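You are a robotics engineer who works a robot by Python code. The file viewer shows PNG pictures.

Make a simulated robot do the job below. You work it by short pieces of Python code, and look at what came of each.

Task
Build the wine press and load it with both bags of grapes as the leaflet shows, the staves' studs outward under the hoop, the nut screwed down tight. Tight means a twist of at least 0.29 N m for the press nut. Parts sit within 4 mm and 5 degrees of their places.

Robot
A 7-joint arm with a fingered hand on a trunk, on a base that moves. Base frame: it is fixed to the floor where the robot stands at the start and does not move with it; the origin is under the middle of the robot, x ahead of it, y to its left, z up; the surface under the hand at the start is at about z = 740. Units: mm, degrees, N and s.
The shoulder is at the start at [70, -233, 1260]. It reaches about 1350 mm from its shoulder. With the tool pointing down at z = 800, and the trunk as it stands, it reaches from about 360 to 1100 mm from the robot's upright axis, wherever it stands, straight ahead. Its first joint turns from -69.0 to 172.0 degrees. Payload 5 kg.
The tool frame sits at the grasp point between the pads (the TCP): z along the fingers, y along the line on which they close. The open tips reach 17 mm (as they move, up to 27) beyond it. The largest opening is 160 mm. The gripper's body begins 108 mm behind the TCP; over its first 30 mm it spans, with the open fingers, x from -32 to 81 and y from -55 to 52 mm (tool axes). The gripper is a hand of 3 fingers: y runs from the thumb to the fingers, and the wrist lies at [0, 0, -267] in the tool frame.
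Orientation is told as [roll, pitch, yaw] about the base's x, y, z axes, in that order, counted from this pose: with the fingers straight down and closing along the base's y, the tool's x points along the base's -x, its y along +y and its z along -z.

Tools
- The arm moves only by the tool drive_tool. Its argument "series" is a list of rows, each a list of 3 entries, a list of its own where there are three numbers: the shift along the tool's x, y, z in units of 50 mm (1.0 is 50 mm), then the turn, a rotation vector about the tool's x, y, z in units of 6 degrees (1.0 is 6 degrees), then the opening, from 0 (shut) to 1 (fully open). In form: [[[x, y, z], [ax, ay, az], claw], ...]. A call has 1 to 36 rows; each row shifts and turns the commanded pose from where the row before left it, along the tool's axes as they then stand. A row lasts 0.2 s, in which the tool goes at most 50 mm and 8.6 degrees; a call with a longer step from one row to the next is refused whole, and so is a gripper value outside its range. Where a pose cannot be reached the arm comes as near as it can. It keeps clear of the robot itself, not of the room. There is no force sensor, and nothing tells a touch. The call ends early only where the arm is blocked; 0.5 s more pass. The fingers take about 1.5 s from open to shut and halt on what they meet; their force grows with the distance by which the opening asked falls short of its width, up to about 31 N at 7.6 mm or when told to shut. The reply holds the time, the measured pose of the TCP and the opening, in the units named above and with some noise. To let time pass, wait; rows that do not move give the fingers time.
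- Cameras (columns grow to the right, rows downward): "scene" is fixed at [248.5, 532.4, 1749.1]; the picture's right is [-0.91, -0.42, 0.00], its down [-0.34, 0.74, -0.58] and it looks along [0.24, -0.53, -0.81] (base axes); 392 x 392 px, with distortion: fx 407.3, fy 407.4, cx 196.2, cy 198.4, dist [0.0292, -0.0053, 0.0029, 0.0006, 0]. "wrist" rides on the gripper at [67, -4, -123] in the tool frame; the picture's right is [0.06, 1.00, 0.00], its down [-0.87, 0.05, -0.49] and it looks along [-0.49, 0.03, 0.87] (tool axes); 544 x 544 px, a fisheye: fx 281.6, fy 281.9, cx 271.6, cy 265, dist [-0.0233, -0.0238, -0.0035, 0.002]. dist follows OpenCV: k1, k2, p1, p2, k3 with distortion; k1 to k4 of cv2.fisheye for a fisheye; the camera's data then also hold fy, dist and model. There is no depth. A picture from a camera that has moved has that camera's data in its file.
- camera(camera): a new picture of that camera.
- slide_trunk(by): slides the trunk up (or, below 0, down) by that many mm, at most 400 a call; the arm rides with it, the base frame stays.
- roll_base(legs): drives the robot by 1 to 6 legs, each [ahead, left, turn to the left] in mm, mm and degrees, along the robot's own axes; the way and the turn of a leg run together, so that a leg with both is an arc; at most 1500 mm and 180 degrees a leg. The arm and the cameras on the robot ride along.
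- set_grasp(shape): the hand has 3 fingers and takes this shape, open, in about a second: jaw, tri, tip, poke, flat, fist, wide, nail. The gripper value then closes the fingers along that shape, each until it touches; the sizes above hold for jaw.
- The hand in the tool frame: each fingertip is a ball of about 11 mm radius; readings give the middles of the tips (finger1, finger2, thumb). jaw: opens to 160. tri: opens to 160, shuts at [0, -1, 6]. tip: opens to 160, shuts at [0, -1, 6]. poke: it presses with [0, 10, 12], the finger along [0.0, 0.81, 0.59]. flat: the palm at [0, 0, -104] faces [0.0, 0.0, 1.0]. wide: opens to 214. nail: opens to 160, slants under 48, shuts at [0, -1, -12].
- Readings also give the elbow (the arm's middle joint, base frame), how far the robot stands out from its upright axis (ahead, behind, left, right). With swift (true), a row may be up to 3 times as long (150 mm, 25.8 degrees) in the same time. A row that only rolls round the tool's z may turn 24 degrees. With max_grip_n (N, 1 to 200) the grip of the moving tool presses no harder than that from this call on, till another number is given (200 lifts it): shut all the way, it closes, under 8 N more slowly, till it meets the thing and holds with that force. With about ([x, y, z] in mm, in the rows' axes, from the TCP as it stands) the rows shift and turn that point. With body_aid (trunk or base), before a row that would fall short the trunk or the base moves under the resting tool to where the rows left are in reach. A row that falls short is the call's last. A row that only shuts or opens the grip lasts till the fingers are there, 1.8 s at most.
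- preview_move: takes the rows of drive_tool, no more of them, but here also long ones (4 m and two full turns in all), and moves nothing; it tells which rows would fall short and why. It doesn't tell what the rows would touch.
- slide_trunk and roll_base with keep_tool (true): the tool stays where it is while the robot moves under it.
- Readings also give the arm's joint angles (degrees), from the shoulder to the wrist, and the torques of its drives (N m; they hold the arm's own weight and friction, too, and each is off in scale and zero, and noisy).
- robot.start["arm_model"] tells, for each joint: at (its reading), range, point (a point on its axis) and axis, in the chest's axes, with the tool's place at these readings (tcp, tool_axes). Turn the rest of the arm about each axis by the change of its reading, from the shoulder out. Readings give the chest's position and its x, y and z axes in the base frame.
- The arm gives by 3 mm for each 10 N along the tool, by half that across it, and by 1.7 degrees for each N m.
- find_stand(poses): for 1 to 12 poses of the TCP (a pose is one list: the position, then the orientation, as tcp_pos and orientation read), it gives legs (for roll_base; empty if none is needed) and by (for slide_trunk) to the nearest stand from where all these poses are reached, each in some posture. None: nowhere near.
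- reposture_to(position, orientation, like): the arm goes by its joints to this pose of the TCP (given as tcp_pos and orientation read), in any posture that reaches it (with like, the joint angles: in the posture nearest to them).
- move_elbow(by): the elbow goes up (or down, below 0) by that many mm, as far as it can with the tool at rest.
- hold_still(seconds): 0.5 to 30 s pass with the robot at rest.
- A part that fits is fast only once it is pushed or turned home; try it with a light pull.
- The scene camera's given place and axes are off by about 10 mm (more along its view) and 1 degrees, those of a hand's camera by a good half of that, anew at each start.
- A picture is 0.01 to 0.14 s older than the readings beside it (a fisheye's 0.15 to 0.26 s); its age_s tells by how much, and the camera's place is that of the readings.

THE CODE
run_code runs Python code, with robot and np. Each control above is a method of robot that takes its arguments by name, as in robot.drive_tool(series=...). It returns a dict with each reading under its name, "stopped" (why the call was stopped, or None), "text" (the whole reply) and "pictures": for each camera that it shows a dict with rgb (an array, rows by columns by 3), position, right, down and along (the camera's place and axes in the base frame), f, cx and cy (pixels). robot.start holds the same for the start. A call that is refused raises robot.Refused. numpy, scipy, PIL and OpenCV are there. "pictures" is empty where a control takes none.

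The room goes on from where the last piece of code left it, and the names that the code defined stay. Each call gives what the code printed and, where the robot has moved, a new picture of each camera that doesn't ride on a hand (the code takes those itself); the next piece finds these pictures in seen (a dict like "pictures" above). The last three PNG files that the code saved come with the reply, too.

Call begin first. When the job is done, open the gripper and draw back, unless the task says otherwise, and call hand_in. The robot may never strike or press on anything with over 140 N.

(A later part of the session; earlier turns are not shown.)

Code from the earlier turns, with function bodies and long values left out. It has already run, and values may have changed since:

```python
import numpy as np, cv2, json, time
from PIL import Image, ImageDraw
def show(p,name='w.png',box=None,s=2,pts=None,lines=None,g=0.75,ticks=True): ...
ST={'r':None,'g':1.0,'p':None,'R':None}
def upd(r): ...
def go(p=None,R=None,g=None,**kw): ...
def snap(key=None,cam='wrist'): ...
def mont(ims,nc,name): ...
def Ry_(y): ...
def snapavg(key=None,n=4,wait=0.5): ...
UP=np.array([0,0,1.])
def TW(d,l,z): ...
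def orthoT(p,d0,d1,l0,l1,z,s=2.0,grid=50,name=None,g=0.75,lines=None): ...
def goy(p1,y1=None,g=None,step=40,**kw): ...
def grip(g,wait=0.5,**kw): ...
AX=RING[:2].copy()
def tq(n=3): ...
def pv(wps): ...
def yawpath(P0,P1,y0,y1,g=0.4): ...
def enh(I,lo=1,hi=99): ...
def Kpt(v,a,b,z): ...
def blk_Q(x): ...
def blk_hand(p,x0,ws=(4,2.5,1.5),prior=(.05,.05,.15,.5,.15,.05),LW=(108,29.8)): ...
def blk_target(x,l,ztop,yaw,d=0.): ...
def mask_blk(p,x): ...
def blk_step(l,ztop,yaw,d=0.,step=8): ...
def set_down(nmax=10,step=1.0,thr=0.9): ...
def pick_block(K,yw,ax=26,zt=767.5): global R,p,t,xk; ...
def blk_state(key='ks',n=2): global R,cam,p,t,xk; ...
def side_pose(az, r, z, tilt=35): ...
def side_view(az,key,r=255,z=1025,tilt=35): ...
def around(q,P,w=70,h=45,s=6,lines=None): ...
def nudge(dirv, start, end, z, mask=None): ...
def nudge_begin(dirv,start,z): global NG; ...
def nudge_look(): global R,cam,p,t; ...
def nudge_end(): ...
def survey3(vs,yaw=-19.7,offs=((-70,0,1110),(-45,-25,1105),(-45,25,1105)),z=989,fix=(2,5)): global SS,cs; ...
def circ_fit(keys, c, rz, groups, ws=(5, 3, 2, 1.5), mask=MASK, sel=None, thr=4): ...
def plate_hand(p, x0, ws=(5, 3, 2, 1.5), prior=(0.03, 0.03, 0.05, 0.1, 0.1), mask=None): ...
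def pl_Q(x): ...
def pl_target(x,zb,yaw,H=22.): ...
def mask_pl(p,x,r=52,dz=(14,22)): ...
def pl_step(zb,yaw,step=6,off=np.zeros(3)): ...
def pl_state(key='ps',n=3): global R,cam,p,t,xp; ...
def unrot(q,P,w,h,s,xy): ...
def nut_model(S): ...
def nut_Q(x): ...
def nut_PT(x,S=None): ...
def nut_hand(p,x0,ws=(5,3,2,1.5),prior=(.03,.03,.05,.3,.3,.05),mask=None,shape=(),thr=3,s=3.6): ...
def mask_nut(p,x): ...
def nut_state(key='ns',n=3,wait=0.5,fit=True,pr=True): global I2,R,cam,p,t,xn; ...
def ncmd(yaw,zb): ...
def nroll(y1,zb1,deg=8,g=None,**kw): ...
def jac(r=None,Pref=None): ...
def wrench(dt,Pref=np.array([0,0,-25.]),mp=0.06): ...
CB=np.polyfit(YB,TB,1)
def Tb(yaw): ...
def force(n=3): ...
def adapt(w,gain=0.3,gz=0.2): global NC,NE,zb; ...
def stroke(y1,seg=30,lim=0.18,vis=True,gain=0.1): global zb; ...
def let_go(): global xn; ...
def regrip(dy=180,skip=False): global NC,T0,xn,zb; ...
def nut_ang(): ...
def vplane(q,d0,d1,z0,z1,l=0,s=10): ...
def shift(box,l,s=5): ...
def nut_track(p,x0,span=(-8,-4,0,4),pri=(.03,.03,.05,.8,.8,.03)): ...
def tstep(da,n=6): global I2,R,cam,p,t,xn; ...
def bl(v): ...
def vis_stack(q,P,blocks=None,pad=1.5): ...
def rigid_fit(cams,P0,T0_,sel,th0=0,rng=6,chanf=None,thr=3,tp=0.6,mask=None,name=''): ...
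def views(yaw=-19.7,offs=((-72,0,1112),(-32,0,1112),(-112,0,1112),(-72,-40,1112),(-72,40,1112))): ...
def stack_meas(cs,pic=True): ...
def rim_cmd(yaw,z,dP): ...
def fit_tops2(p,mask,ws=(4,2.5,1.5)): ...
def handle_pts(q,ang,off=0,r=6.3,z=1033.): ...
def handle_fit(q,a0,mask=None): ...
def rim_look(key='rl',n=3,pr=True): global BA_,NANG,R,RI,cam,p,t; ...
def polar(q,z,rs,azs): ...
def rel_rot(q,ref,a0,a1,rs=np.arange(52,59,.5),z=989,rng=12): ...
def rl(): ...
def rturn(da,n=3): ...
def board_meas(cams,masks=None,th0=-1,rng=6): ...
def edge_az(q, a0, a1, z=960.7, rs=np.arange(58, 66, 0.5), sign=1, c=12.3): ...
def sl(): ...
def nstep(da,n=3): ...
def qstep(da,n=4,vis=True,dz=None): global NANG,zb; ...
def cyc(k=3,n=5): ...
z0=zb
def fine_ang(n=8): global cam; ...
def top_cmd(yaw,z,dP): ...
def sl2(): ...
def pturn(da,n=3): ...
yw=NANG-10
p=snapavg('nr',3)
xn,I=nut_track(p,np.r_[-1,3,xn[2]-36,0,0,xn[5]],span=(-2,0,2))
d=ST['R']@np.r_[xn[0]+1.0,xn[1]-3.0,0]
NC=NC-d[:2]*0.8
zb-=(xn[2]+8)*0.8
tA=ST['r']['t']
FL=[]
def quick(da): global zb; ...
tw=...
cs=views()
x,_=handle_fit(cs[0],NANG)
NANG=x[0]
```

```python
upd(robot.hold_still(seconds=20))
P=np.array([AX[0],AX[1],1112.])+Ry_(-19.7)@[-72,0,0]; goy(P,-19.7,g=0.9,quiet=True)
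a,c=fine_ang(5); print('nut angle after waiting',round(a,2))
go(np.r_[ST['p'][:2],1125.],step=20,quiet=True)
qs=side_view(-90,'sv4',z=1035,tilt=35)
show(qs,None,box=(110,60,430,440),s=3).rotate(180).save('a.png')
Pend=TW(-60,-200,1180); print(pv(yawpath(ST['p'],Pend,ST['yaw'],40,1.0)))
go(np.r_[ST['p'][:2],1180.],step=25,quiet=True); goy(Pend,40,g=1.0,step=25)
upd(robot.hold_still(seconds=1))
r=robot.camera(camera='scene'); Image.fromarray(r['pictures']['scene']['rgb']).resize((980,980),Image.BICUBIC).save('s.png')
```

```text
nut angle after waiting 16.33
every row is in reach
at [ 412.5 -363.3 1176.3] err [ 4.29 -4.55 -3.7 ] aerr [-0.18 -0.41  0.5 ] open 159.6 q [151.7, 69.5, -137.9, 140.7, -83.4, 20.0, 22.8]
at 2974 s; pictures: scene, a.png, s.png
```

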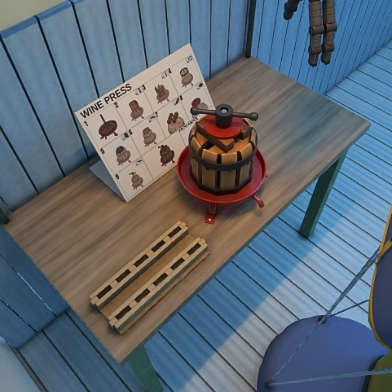

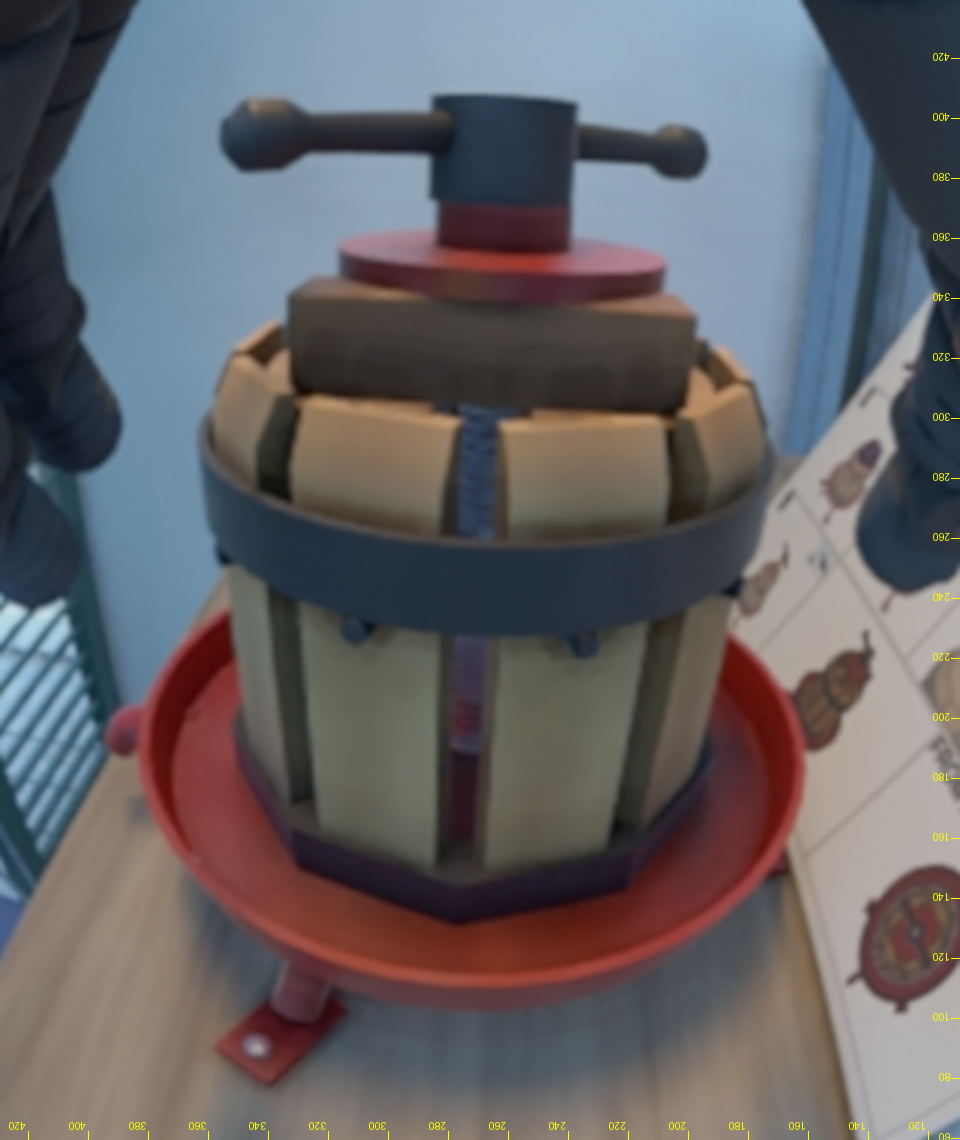

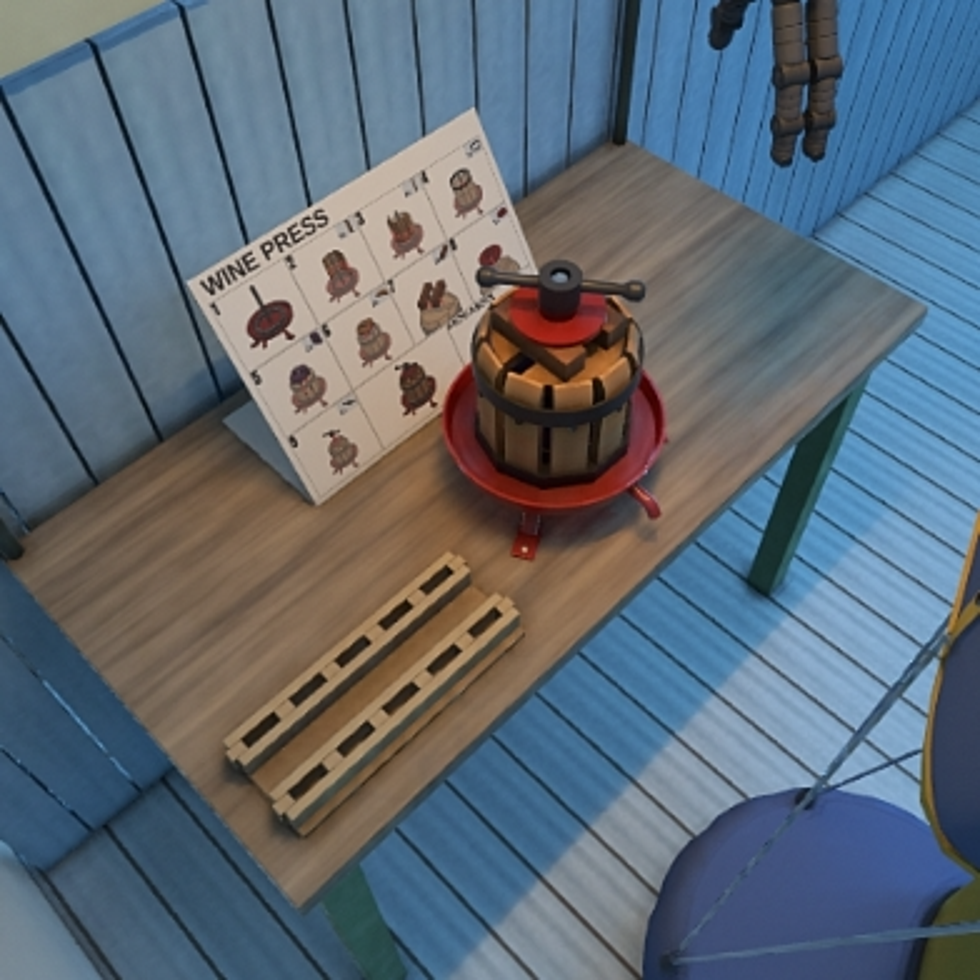

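Request:
hand_in()

```text
Handed in.
```

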